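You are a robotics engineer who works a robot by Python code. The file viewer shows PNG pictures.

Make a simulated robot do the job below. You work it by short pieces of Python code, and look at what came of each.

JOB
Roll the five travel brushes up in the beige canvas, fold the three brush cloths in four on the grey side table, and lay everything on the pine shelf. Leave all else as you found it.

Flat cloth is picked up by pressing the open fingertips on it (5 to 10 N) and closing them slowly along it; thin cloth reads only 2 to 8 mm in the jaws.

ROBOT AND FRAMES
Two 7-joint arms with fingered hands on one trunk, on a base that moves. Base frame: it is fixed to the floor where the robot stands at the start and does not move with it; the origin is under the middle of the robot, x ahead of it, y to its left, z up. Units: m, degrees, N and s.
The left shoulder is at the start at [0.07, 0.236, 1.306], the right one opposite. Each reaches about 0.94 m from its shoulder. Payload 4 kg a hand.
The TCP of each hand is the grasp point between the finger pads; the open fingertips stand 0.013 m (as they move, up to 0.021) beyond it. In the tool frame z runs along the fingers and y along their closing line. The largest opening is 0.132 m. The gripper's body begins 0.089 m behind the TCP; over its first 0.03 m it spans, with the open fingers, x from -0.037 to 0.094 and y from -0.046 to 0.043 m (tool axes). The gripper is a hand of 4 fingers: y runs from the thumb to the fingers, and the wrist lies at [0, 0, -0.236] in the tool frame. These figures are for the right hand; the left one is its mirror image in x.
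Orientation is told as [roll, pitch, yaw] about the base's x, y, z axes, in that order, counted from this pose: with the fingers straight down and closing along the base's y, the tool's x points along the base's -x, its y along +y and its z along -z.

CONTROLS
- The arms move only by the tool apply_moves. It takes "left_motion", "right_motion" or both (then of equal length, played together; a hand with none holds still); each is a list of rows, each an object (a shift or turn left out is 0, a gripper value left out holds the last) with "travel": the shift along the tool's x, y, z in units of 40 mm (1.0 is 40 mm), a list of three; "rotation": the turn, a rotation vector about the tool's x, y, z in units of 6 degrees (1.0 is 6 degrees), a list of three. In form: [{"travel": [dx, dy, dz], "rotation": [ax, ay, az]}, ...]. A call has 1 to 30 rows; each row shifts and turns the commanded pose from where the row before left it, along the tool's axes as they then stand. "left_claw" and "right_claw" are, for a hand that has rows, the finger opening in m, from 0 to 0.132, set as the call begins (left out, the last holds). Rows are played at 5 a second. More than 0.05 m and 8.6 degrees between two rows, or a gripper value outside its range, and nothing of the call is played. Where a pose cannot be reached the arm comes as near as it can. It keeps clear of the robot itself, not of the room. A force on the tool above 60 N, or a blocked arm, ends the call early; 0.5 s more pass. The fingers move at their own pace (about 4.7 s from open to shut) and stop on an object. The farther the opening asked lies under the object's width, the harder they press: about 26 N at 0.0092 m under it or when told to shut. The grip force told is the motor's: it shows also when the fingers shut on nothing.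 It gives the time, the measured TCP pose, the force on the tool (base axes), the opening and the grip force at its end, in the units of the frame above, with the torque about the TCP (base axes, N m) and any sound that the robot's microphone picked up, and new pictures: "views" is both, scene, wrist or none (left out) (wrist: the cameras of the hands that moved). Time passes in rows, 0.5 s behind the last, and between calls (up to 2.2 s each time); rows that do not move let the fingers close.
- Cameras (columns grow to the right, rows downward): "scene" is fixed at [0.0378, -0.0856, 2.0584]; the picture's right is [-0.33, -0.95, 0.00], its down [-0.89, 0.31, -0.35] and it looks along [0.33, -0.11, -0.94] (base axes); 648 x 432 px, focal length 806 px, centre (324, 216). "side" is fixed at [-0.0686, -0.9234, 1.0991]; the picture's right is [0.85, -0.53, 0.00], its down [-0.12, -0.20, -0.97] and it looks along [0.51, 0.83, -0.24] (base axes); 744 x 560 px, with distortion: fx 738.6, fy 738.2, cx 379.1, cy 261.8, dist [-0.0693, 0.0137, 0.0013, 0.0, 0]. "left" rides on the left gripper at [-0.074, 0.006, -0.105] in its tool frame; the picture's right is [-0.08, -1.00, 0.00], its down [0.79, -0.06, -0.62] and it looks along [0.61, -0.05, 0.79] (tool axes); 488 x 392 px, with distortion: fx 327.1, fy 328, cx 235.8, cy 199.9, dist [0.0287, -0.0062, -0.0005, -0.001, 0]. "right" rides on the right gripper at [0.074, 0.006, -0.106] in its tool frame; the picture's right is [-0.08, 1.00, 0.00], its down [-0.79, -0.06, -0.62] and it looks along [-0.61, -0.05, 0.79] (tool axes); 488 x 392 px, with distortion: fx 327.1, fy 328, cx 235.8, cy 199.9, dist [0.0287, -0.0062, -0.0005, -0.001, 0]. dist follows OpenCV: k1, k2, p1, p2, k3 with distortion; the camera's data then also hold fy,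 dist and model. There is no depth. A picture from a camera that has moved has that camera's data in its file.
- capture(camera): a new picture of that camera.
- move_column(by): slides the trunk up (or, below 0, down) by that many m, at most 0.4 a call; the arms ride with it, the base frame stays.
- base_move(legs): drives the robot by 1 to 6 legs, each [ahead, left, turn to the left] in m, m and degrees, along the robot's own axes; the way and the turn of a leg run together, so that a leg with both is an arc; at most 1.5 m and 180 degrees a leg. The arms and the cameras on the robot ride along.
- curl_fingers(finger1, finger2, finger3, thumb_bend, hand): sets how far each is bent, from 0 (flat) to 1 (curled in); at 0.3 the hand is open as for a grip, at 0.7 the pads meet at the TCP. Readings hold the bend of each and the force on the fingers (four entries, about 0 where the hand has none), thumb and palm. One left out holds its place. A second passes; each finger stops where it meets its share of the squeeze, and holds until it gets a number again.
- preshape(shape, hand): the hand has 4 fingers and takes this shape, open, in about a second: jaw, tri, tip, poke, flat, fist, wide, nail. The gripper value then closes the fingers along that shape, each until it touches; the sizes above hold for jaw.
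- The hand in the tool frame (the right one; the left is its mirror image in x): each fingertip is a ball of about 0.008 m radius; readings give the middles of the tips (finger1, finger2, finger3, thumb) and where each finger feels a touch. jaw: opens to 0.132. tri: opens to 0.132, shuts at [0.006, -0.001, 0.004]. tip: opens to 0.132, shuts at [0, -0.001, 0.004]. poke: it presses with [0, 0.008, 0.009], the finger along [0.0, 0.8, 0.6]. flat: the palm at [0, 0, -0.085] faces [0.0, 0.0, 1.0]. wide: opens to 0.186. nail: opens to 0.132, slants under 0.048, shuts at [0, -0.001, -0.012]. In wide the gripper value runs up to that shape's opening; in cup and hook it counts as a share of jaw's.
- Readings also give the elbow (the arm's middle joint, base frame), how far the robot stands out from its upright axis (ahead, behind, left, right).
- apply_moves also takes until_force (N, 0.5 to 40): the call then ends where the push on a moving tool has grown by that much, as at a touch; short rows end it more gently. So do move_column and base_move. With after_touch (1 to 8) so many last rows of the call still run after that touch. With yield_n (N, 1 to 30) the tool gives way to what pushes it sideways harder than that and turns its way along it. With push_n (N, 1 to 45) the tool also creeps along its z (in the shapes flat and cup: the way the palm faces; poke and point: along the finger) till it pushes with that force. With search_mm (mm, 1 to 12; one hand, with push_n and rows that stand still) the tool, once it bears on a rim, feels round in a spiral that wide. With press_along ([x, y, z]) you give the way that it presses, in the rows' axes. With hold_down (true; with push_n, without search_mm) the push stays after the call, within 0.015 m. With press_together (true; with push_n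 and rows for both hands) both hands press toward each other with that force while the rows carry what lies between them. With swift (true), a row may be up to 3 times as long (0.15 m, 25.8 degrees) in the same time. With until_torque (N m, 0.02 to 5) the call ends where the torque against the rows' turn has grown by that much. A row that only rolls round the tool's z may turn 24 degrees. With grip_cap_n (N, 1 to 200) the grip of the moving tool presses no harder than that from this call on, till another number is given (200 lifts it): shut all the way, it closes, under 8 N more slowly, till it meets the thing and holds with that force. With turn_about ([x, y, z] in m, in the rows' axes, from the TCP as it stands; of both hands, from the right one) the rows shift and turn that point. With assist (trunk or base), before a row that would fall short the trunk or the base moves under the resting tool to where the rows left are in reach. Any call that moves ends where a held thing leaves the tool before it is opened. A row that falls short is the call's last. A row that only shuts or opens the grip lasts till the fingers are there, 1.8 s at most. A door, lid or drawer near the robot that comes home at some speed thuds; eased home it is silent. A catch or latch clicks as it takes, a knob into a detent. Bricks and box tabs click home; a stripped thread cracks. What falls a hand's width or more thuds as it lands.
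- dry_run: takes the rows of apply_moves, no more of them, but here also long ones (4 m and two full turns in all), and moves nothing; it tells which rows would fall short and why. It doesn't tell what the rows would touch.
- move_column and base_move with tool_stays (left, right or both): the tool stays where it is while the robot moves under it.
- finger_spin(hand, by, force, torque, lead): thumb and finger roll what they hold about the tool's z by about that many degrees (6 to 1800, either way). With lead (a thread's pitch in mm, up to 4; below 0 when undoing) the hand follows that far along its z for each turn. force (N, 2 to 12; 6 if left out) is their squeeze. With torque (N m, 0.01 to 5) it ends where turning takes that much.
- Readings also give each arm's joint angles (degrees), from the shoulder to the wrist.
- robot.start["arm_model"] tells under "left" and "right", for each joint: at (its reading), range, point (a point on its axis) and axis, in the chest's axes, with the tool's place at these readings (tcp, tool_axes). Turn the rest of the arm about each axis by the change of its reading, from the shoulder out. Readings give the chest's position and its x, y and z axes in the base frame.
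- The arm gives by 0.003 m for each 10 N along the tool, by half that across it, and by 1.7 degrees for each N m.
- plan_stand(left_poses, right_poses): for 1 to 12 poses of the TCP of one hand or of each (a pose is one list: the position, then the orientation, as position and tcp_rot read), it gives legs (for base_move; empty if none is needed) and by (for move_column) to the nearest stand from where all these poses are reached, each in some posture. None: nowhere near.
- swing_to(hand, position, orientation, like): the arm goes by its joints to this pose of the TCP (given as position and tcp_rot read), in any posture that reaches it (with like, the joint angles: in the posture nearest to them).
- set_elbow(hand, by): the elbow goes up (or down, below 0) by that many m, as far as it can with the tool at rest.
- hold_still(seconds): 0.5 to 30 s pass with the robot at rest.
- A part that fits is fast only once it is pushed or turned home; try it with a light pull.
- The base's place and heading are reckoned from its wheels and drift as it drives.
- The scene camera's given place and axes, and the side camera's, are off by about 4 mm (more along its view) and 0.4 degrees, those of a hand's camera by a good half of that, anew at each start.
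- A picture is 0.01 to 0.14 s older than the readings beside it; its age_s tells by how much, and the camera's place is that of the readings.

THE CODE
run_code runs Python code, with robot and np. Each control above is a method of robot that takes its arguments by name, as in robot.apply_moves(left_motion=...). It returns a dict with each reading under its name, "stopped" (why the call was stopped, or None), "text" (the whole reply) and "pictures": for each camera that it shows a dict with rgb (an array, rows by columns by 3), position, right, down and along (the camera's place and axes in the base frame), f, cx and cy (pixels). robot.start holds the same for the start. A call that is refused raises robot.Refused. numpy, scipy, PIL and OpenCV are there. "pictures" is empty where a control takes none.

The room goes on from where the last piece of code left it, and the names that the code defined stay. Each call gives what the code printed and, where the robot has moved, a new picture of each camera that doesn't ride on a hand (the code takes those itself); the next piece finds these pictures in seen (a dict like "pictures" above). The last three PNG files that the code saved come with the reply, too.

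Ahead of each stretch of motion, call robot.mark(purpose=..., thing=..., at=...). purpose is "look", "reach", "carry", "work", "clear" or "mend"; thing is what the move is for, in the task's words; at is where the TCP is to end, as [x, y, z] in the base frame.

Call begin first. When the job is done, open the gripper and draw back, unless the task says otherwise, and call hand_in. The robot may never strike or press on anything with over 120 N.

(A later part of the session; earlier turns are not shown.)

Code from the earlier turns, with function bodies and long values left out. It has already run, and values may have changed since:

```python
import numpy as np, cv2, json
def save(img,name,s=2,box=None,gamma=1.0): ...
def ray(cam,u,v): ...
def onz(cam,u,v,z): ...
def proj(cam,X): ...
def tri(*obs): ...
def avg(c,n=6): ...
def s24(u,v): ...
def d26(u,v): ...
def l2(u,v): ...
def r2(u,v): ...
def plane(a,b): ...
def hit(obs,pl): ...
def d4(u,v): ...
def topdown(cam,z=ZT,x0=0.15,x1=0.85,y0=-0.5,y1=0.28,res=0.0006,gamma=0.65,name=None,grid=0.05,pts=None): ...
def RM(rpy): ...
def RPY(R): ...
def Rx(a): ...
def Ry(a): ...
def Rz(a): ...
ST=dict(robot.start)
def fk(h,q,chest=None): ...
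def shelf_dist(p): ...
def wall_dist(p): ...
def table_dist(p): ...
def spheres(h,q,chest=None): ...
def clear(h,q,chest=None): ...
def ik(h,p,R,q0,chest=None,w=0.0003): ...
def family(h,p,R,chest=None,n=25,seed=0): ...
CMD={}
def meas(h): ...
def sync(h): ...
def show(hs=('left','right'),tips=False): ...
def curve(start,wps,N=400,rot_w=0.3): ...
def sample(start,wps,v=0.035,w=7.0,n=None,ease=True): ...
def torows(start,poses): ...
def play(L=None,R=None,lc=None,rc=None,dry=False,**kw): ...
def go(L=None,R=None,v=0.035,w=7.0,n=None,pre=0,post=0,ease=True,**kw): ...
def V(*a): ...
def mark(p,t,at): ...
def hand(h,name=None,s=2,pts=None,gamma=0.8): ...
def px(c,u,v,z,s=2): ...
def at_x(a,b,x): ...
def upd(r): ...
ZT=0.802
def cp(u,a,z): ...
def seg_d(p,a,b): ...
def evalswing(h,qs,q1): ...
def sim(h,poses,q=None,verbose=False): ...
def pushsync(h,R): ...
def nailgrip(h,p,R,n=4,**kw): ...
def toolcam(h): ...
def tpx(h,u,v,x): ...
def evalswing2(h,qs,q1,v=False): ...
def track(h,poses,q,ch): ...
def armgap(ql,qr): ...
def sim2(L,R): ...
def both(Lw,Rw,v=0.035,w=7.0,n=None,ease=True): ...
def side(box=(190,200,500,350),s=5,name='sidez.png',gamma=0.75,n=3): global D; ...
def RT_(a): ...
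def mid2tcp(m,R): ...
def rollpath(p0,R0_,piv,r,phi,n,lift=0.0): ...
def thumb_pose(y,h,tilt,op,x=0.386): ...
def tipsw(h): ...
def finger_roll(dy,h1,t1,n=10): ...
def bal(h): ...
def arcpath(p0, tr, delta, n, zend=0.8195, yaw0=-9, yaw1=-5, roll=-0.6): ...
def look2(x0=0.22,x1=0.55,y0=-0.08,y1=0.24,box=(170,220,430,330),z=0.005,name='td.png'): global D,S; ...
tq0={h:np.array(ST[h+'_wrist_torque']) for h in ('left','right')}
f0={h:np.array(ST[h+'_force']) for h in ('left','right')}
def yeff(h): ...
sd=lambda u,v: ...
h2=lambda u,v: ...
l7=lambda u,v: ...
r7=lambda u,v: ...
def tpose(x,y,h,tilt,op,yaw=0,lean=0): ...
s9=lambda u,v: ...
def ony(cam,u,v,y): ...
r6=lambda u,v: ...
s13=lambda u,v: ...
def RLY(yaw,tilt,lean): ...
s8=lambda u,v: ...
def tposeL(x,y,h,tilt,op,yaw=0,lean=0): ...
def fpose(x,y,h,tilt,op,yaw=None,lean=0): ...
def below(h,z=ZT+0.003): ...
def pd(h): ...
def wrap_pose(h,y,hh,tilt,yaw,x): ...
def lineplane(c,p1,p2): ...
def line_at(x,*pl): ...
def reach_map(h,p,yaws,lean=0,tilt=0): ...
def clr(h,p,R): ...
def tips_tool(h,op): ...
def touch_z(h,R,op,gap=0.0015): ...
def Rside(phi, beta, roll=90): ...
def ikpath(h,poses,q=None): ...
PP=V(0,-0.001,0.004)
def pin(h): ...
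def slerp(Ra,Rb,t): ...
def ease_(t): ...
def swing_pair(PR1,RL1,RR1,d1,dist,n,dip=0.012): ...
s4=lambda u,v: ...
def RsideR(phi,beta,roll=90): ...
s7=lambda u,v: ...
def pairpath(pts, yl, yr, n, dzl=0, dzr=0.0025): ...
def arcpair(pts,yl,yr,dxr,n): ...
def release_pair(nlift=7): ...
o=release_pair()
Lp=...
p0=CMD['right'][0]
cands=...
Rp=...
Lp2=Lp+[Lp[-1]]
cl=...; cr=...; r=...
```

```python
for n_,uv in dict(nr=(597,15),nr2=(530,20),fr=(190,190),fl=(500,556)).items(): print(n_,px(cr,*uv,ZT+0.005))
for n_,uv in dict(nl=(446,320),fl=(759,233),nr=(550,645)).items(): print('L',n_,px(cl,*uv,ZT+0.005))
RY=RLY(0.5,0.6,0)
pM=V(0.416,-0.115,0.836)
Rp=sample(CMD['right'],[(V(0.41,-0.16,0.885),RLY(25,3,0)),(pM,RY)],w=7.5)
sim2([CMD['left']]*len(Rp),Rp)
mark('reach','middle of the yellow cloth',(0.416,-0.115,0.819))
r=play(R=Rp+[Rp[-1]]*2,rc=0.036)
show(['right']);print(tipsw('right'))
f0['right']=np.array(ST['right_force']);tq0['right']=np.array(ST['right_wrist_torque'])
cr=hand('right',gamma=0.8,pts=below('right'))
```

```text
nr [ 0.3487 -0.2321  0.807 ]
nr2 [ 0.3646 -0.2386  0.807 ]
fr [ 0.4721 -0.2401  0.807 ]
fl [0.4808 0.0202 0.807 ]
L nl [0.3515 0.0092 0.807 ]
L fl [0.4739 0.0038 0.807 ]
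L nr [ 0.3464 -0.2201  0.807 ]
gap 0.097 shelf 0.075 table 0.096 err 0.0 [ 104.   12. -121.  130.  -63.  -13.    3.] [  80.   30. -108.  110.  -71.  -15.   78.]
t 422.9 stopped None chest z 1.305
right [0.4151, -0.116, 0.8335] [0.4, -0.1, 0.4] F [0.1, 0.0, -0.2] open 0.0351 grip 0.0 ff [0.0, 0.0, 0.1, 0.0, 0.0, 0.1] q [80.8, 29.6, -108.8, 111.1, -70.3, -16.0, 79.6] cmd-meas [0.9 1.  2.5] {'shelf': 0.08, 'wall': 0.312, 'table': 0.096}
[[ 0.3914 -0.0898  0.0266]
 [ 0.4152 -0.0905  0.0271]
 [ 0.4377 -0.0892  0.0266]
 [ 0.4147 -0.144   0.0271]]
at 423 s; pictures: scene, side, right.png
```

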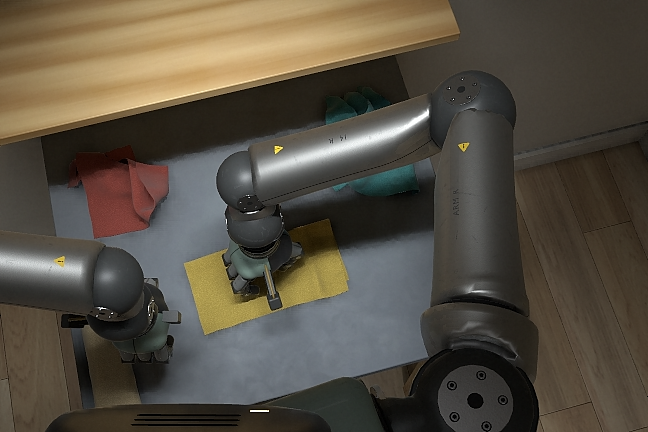

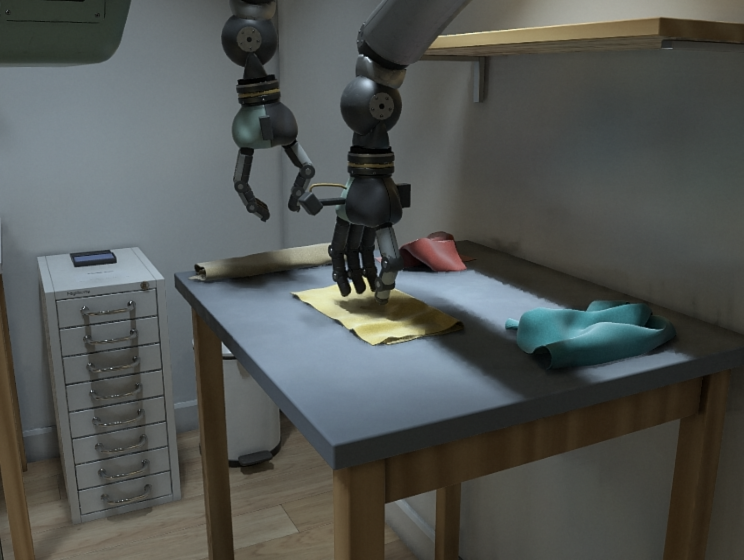

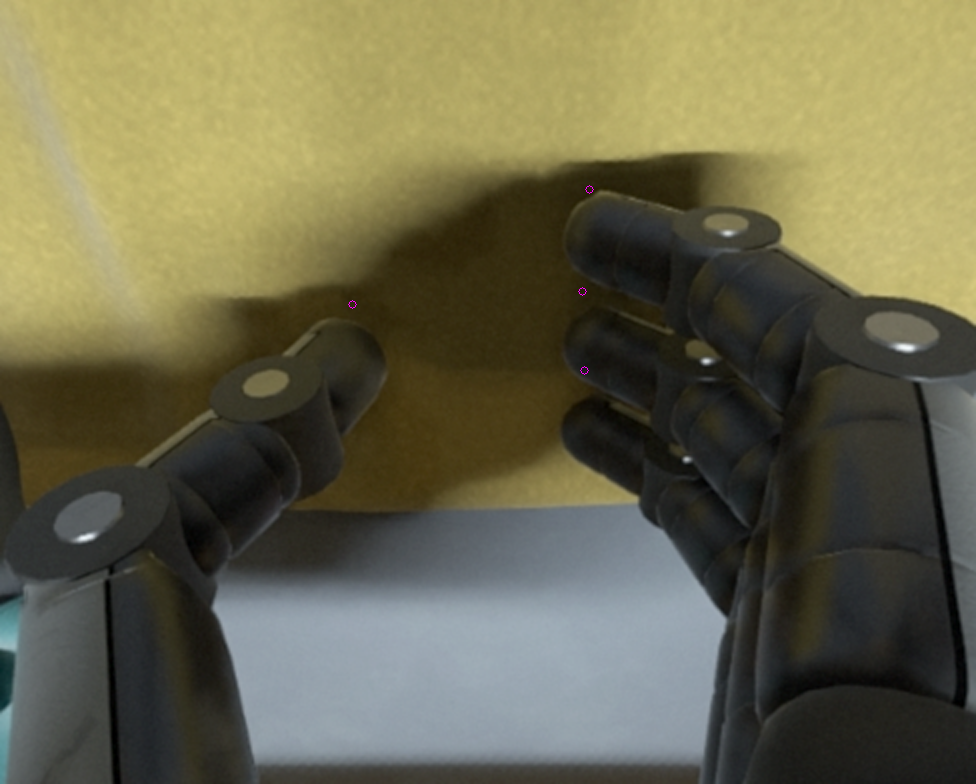

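```python
def flat_pinch(h,p,R,cap=8,nclose=11,push=7):
    kw=lambda x:{'L' if h=='left' else 'R':x}
    go(**kw([(p,R)]),n=3,ease=False)
    play(**kw([CMD[h]]*4),push_n=push-0.5)
    ye=yeff(h);bal(h);print('yeff',round(ye,4))
    if abs(ye)>0.02: print('unbalanced');return False
    pushsync(h,R)
    play(**kw([CMD[h]]*nclose),**{'lc' if h=='left' else 'rc':0},push_n=push,grip_cap_n=cap)
    show([h],True);print('pd',pd(h));return True
ok=flat_pinch('right',V(0.416,-0.115,0.8215),RLY(0.5,0.9,0))
cr=hand('right',gamma=0.7);side(box=(250,200,490,360),s=5,gamma=0.55)
```

```text
right dF [-1.1 -0.5  8.5] dT [-0.02 -0.03  0.01] tips z [0.0101 0.0106 0.0106 0.0106]
yeff -0.0016
t 429.4 stopped None chest z 1.3052
right [0.4153, -0.1158, 0.8173] [0.6, -0.2, 0.4] F [0.1, 0.7, 6.8] open 0.0018 grip 8.1 ff [0.0, 0.0, 0.0, 0.1, 0.1, 0.1] q [78.9, 29.4, -109.4, 109.0, -68.6, -17.3, 77.6] cmd-meas [0. 0. 0.] {'shelf': 0.079, 'wall': 0.31, 'table': 0.079}
   tips [[0.0235, 0.0003, 0.004], [0.0003, 0.0082, 0.0049], [-0.0234, 0.0023, 0.0045], [0.0003, -0.0118, 0.002]] bend [0.73, 0.7, 0.73, 0.67]
pd 0.02
at 429 s; pictures: scene, side, right.png, sidez.png
```

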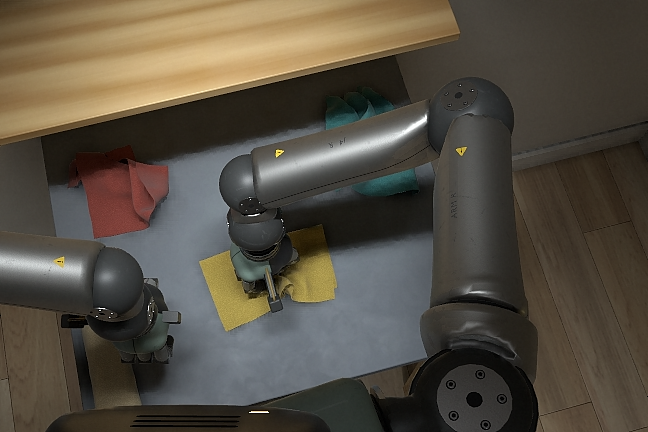

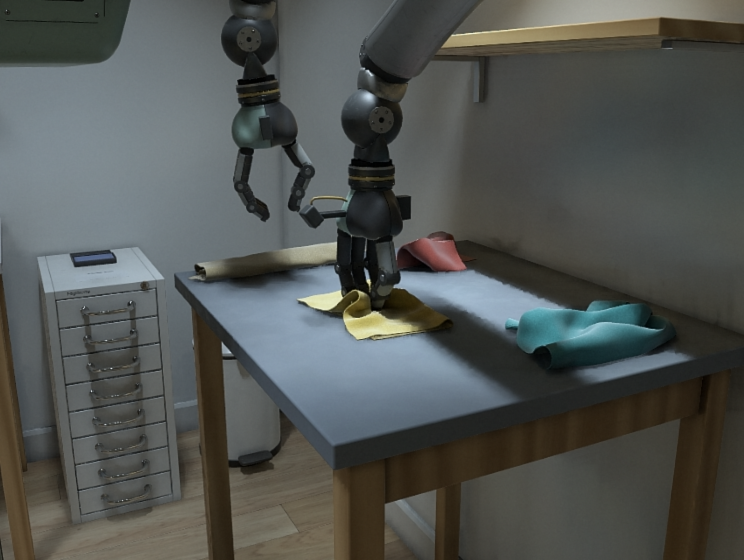

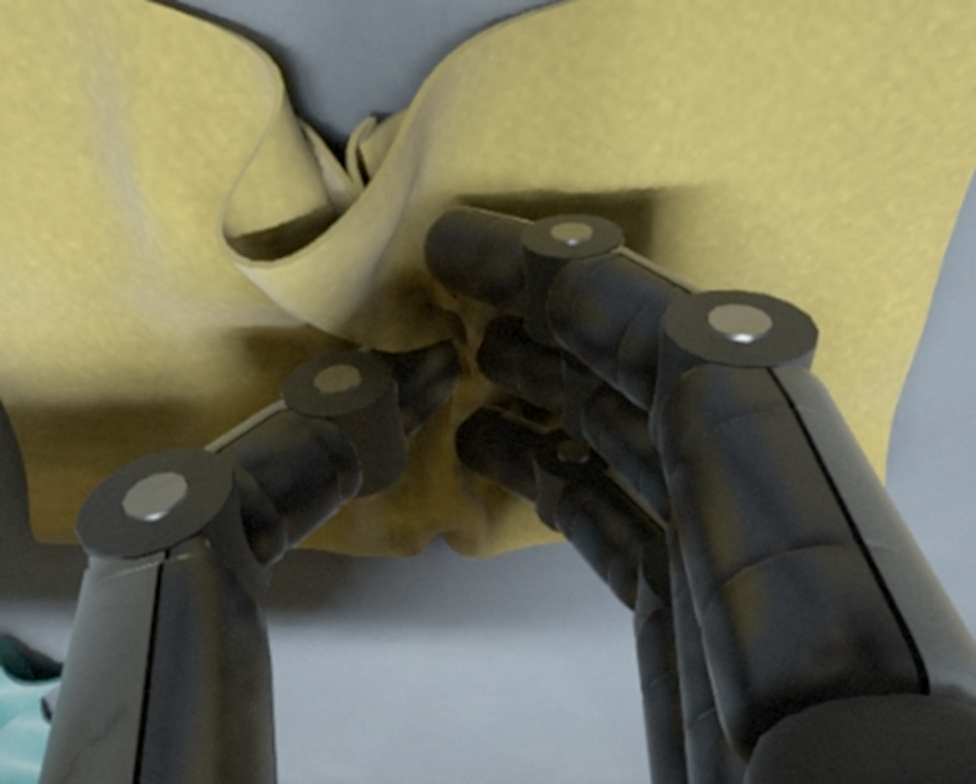

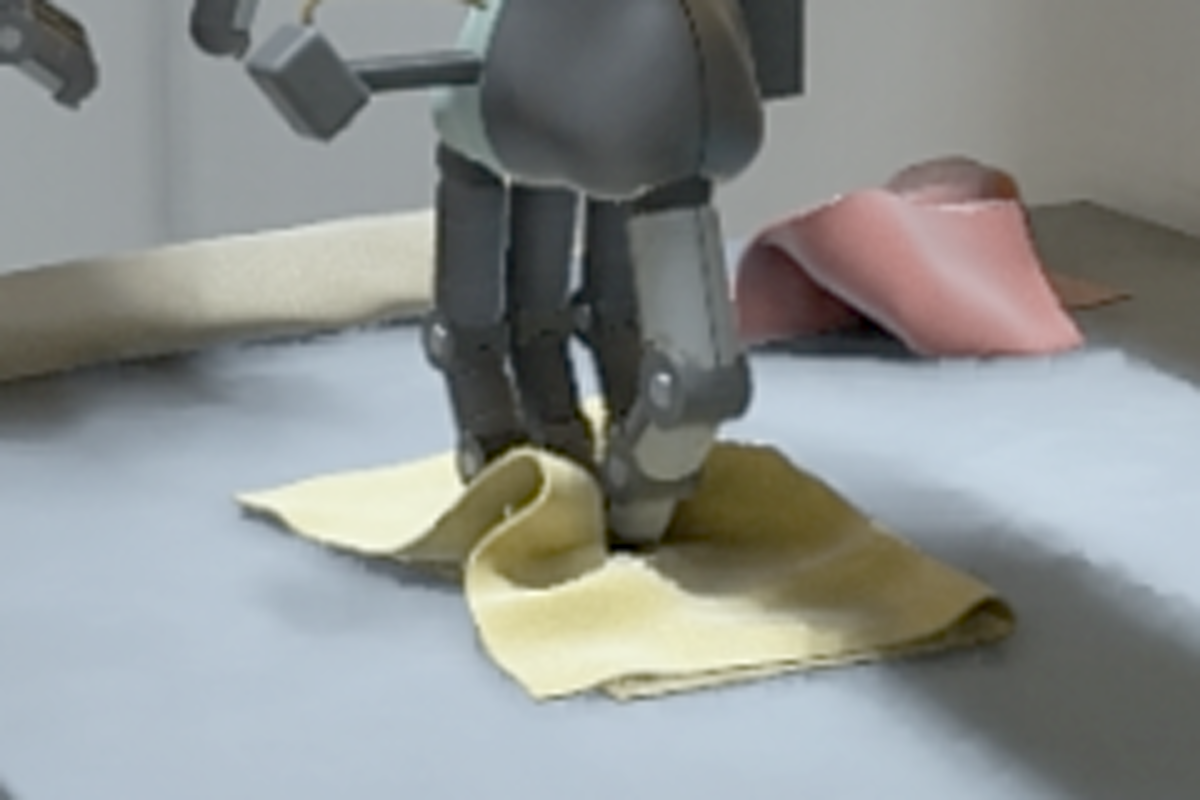

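```python
sync('right');p=CMD['right'][0]
mark('work','fold the yellow cloth in four',(0.39,-0.15,0.935))
r=go(R=[(p+V(0,0,0.02),RY),(p+V(-0.002,-0.002,0.075),RY)],n=8,grip_cap_n=9)
show(['right']);print(pd('right'))
cr=hand('right',gamma=0.7);side(box=(250,180,490,360),s=5,gamma=0.55);cl=hand('left',gamma=0.6)
```

```text
t 431.5 stopped None chest z 1.3074
right [0.4133, -0.1184, 0.8886] [0.5, -0.1, 0.4] F [-0.3, 0.2, -0.8] open 0.0 grip 9.0 ff [0.1, 0.1, 0.0, 0.0, 0.2, 0.1] q [89.8, 30.5, -110.3, 117.4, -71.2, -9.7, 85.0] cmd-meas [0.  0.6 3.7] {'shelf': 0.095, 'wall': 0.322, 'table': 0.151}
0.0185
at 432 s; pictures: scene, side, right.png, sidez.png, left.png
```

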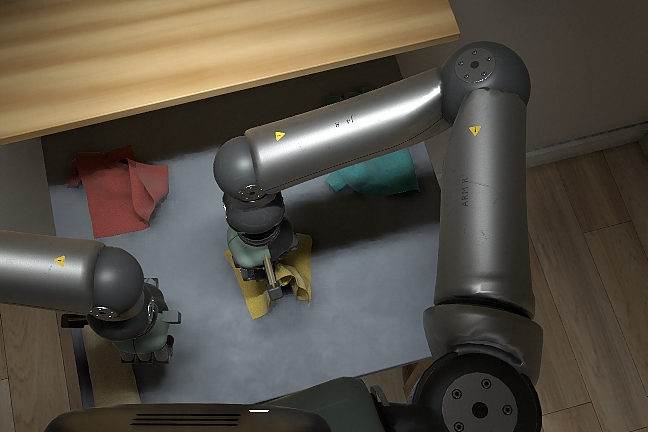

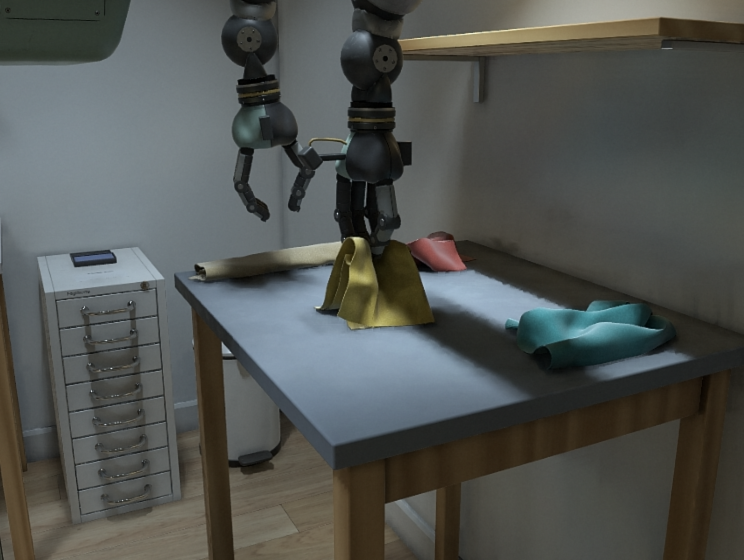

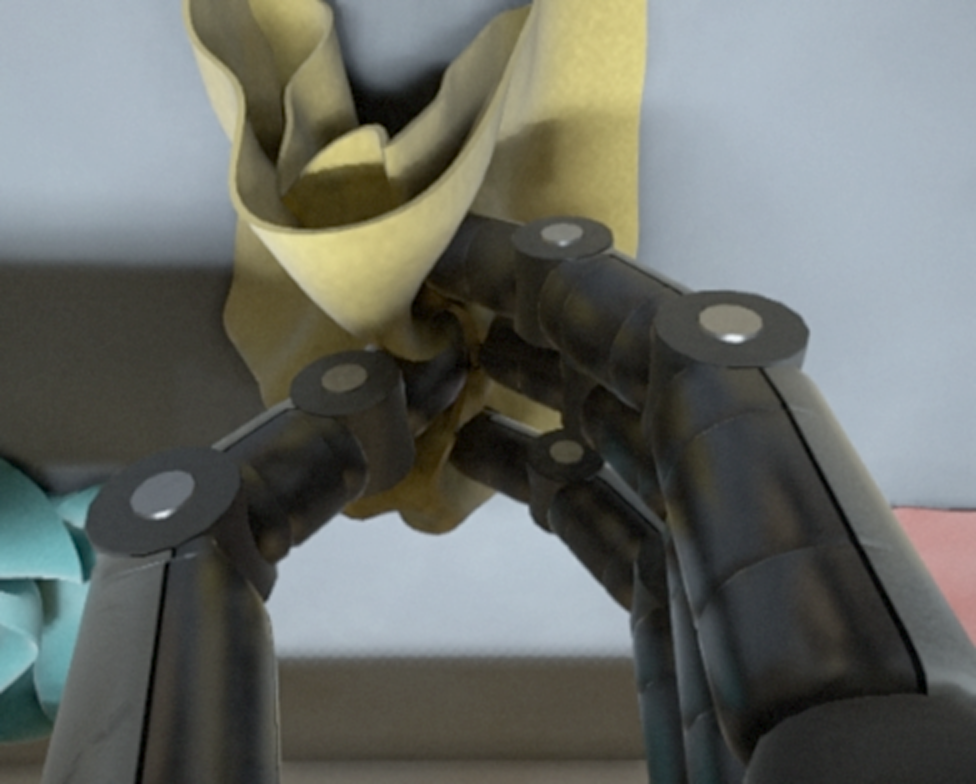

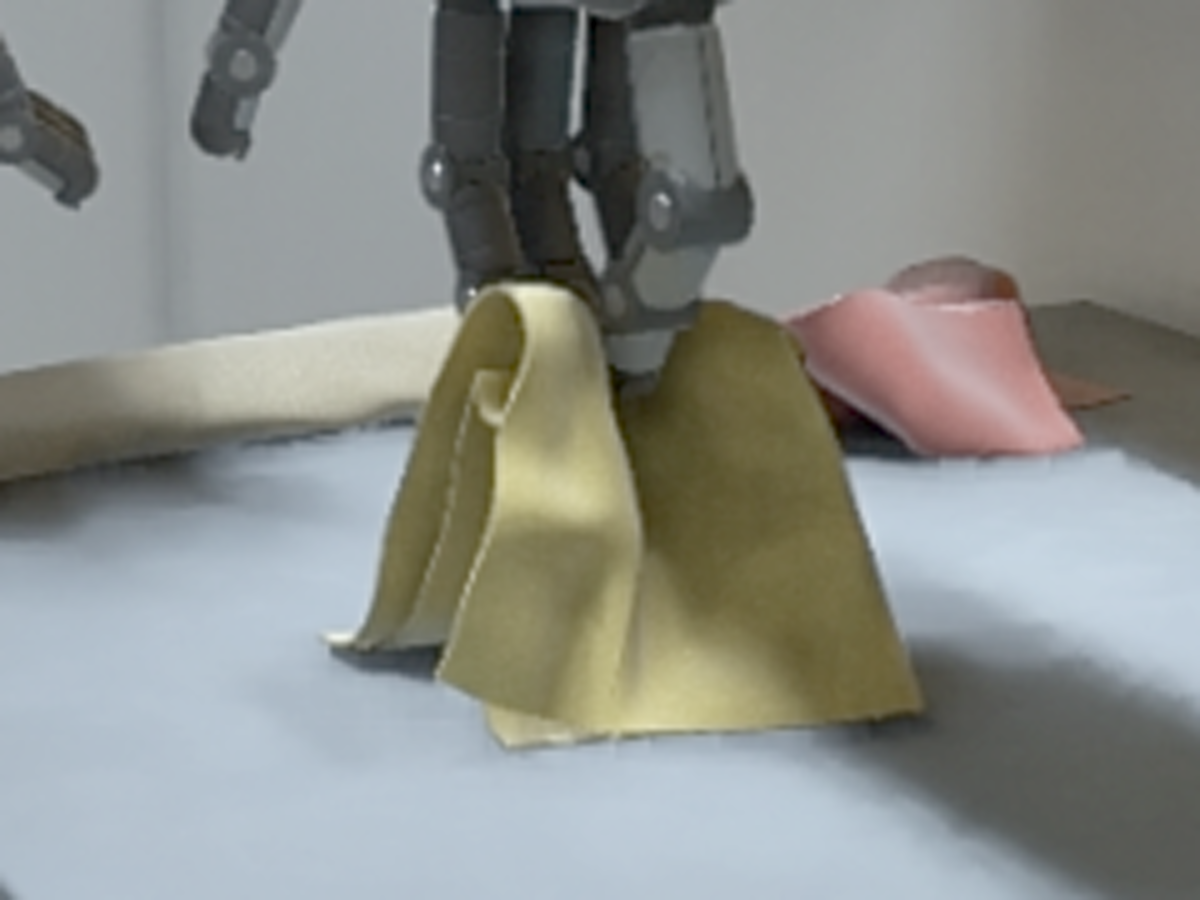

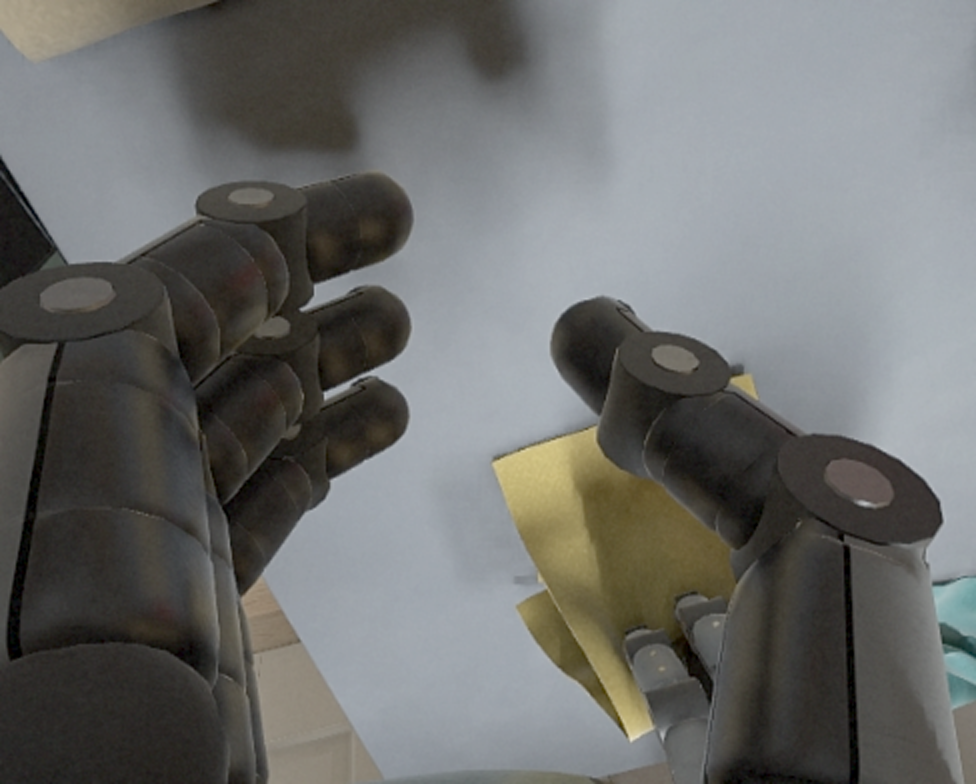

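```python
Rp=sample(CMD['right'],[(V(0.40,-0.125,0.928),RY),(V(0.35,-0.17,0.94),RLY(0,3,0)),(V(0.325,-0.215,0.94),RLY(-2,6,0))],v=0.022)
sim('right',Rp);mark('work','fold the yellow cloth in four',Rp[-1][0])
r=play(R=Rp+[Rp[-1]])
show(['right']);print(pd('right'))
cr=hand('right',gamma=0.7);side(box=(250,180,490,360),s=5,gamma=0.55);cl=hand('left',gamma=0.6)
```

```text
sim right end q [  95.   59. -110.  142.  -72.  -10.   82.] err 0.0 {'shelf': 0.096, 'wall': 0.322, 'table': 0.162}
t 434.5 stopped None chest z 1.3057
right [0.3242, -0.216, 0.9363] [6.0, 0.0, -2.2] F [0.1, 0.4, -0.5] open 0.0 grip 8.9 ff [0.1, 0.1, 0.0, 0.1, 0.1, 0.1] q [99.2, 58.2, -115.5, 142.4, -69.1, -10.3, 82.8] cmd-meas [0.8 1.  3.7] {'shelf': 0.183, 'wall': 0.402, 'table': 0.197}
0.0185
at 436 s; pictures: scene, side, right.png, sidez.png, left.png
```

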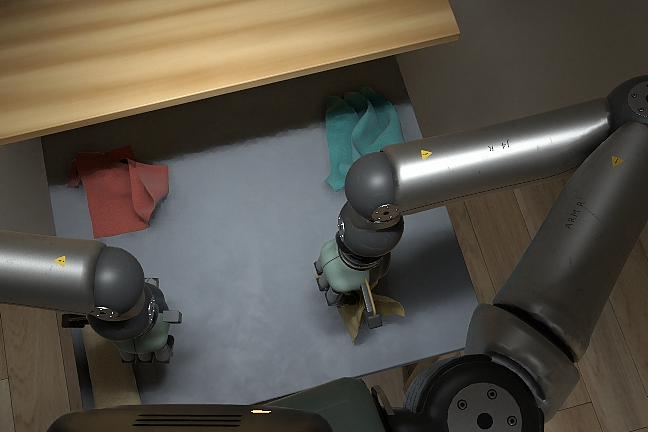

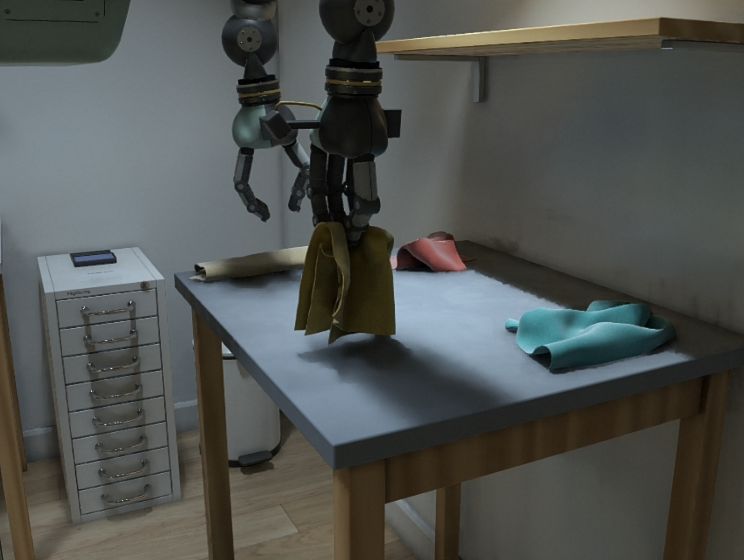

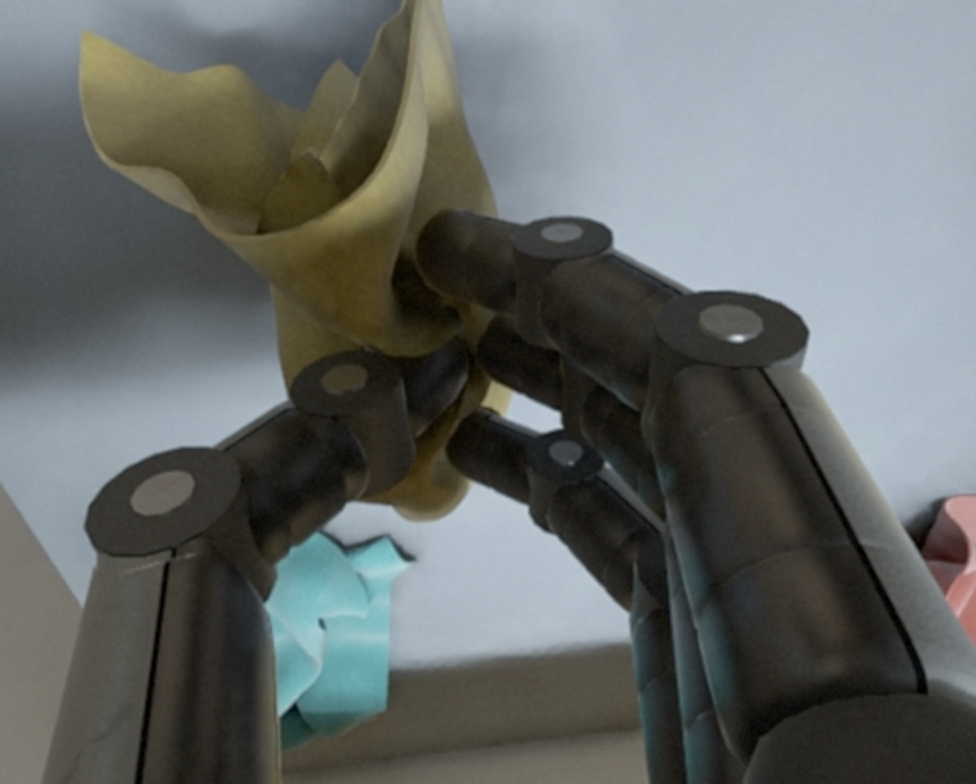

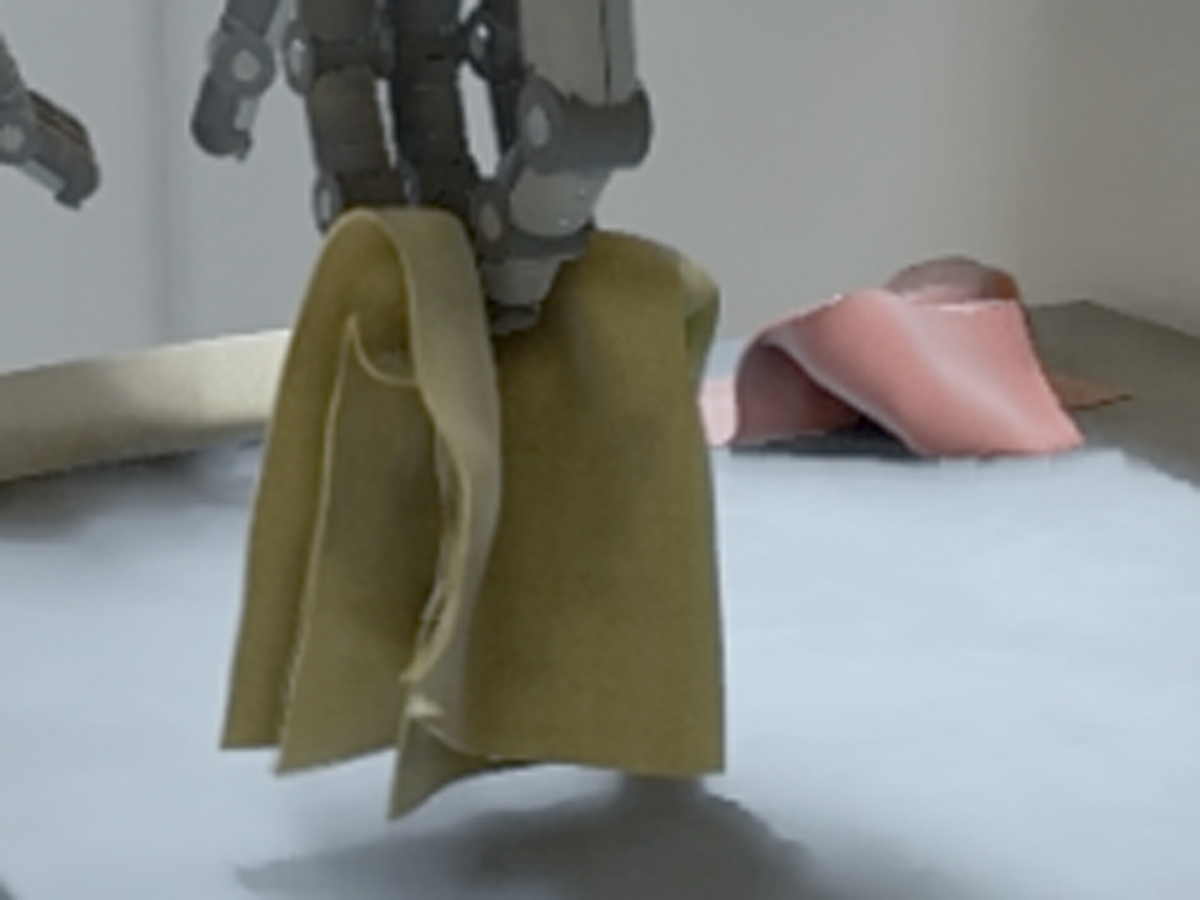

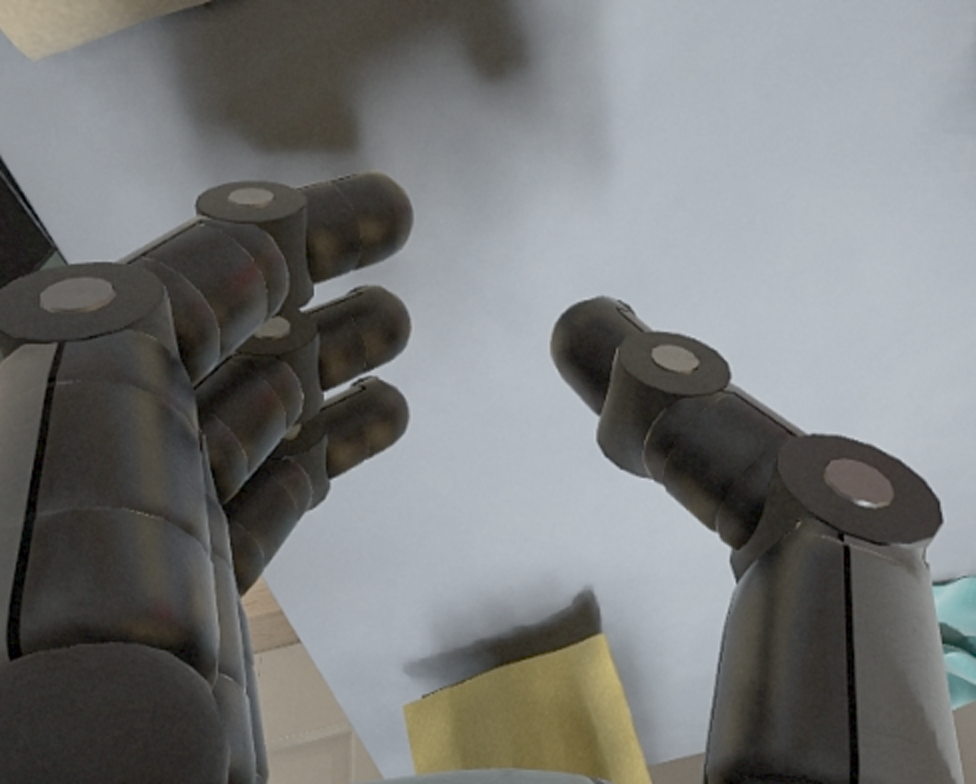

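```python
def laypath(pts,x,yaw,n,dz=0.003):
    W=[]
    for y,hh,t in pts:
        R=RLY(yaw,t,0);W.append((V(x+(y-pts[0][0])*0.05,y,ZT+hh+dz)-R@PP,R))
    return sample(CMD['right'],W,n=n)
Rp=laypath([(-0.232,0.110,10),(-0.27,0.09,17),(-0.31,0.065,26),(-0.35,0.041,34),(-0.382,0.026,40),(-0.398,0.022,40)],0.322,-3,16)
sim('right',Rp);r=play(R=Rp,dry=True)
if 'every row' in r['text']:
    mark('work','fold the yellow cloth in four',Rp[-1][0])
    r=play(R=Rp)
    show(['right']);print(pd('right'),tipsw('right'))
    cr=hand('right',gamma=0.7);side(box=(280,250,520,430),s=5,gamma=0.55)
    S=avg('scene',4);topdown(S,ZT+0.008,0.22,0.44,-0.46,-0.22,0.0003,name='top.png',grid=0.02)
```

```text
sim right end q [  85.   90. -129.  100.  -38.   32.   12.] err 0.0 {'shelf': 0.173, 'wall': 0.397, 'table': 0.072}
every row is in reach
right fingertips at the last pose, as now bent (base frame): [[0.289, -0.397, 0.823], [0.313, -0.39, 0.827], [0.335, -0.399, 0.825], [0.312, -0.407, 0.818]]
t 439.7 stopped None chest z 1.3056
right [0.3124, -0.4002, 0.8269] [40.0, 0.0, -3.1] F [0.1, 0.4, 0.2] open 0.0 grip 9.3 ff [0.0, 0.0, 0.1, 0.1, 0.0, 0.1] q [79.7, 90.1, -124.2, 100.8, -37.8, 31.6, 12.5] cmd-meas [1.2 0.4 3.8] {'shelf': 0.231, 'wall': 0.411, 'table': 0.071}
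0.0185 [[ 0.2897 -0.397   0.0212]
 [ 0.3132 -0.3909  0.025 ]
 [ 0.3352 -0.3993  0.0225]
 [ 0.312  -0.4078  0.0164]]
at 440 s; pictures: scene, side, right.png, sidez.png, top.png
```

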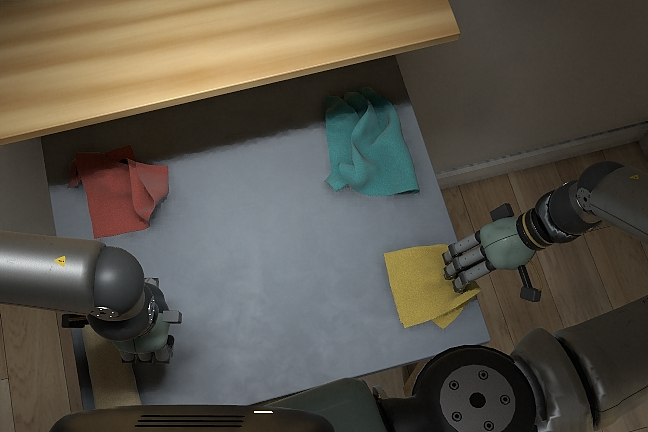

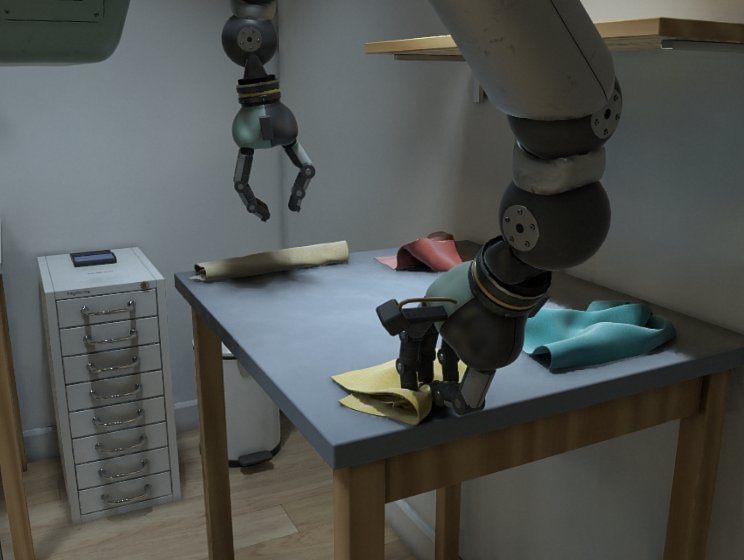

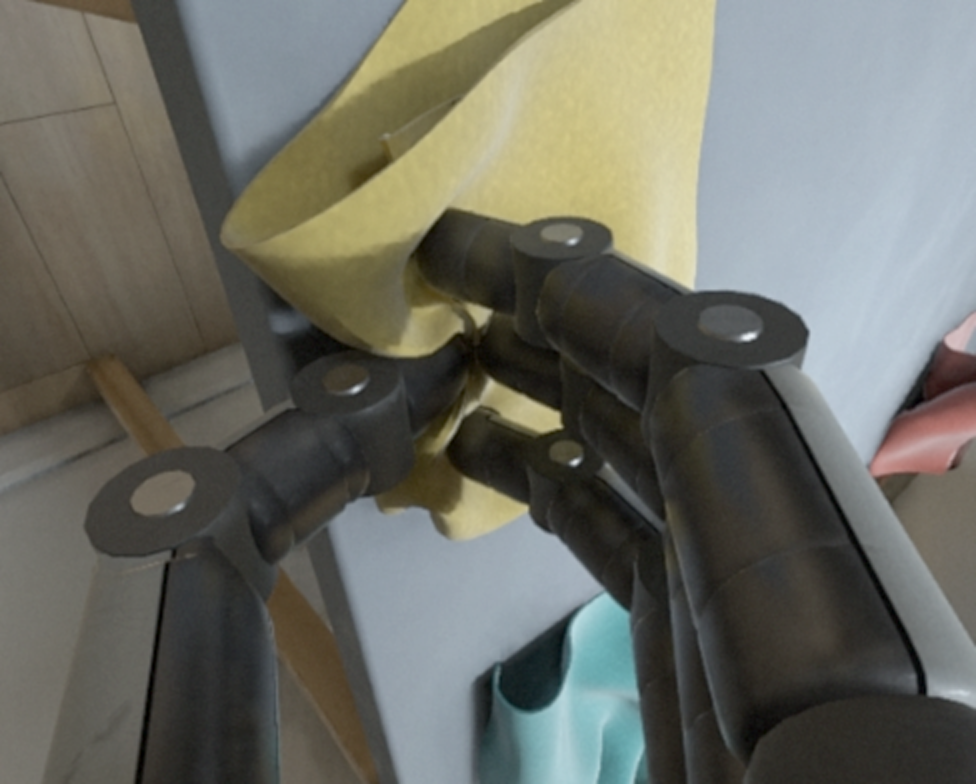

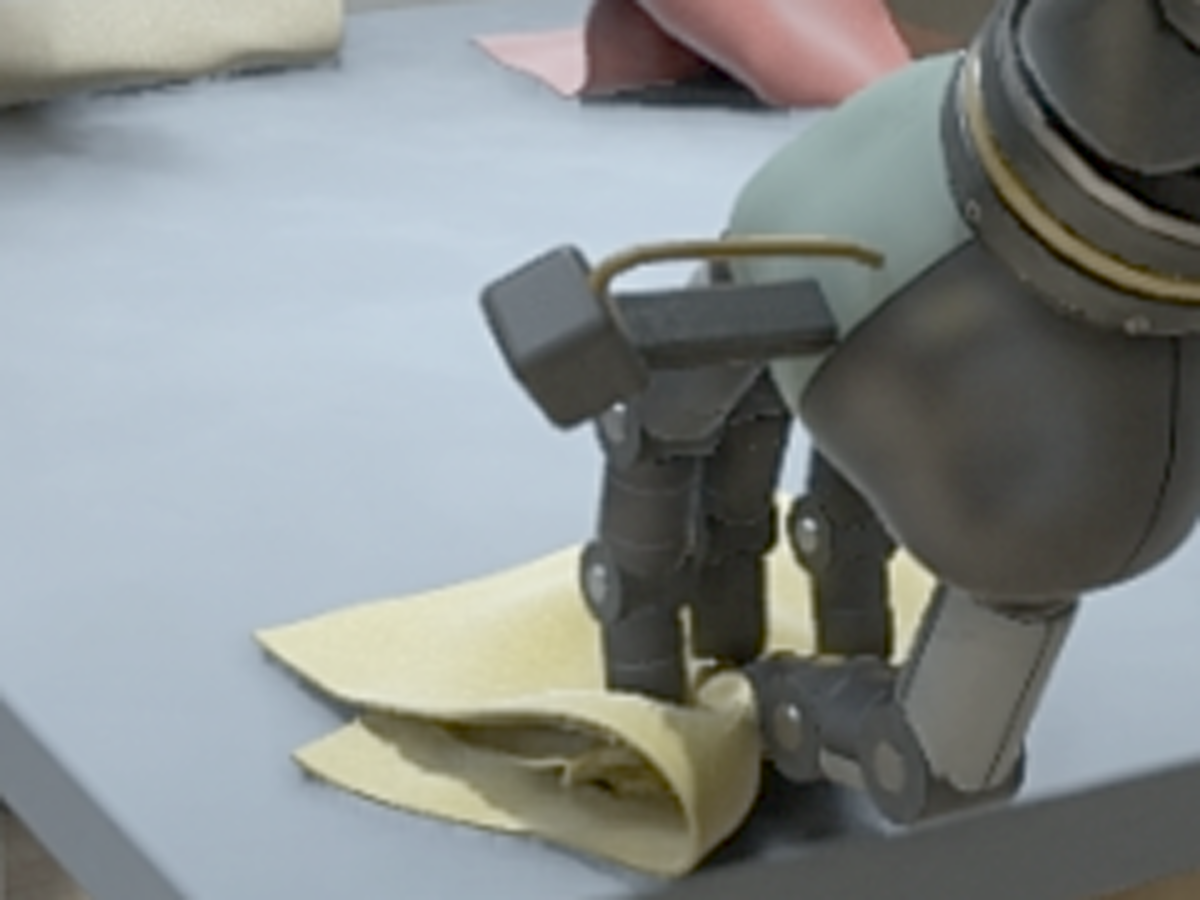

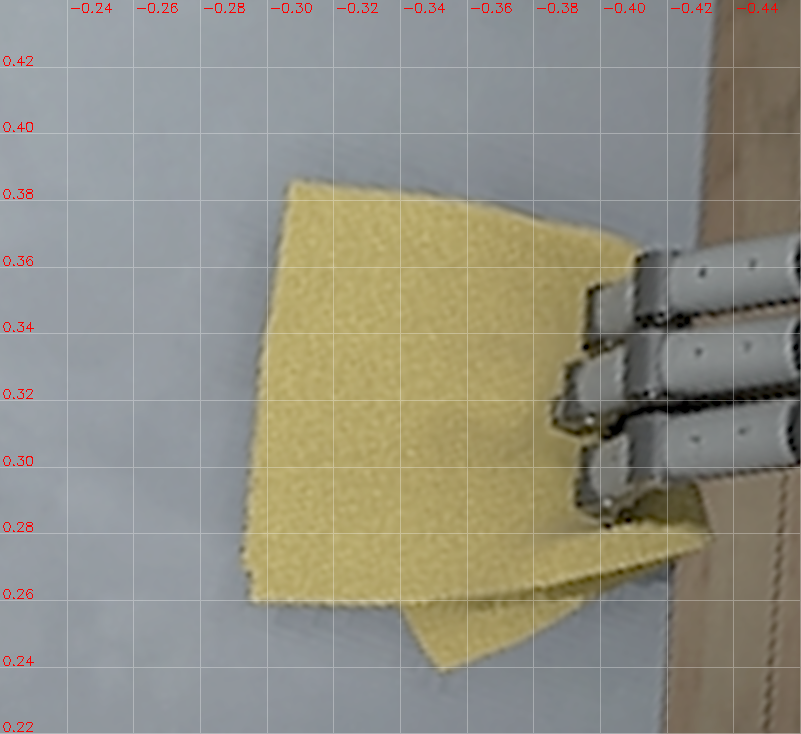

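```python
mark('mend','straighten the fold of the yellow cloth',CMD['right'][0])
r=upd(robot.curl_fingers(finger1=0.6,finger3=0.6,hand='right'))
show(['right'],True);print(pd('right'))
cr=hand('right',gamma=0.7);side(box=(280,250,520,430),s=5,gamma=0.55)
S=avg('scene',4);topdown(S,ZT+0.008,0.22,0.44,-0.46,-0.22,0.0003,name='top.png',grid=0.02);pass
```

```text
t 441.0 stopped None chest z 1.3056
right [0.3124, -0.4002, 0.8268] [40.0, 0.0, -3.1] F [0.1, 0.1, -0.1] open 0.0138 grip 0.1 ff [0.0, 0.1, 0.0, 0.0, 0.1, 0.0] q [79.7, 90.1, -124.2, 100.8, -37.8, 31.5, 12.5] cmd-meas [1.2 0.4 3.9] {'shelf': 0.231, 'wall': 0.411, 'table': 0.071}
   tips [[0.0225, 0.0064, 0.004], [-0.0003, 0.0072, 0.0059], [-0.0236, 0.008, 0.0029], [0.0003, -0.0101, 0.0026]] bend [0.71, 0.69, 0.71, 0.68]
0.0173
at 441 s; pictures: scene, side, right.png, sidez.png, top.png
```

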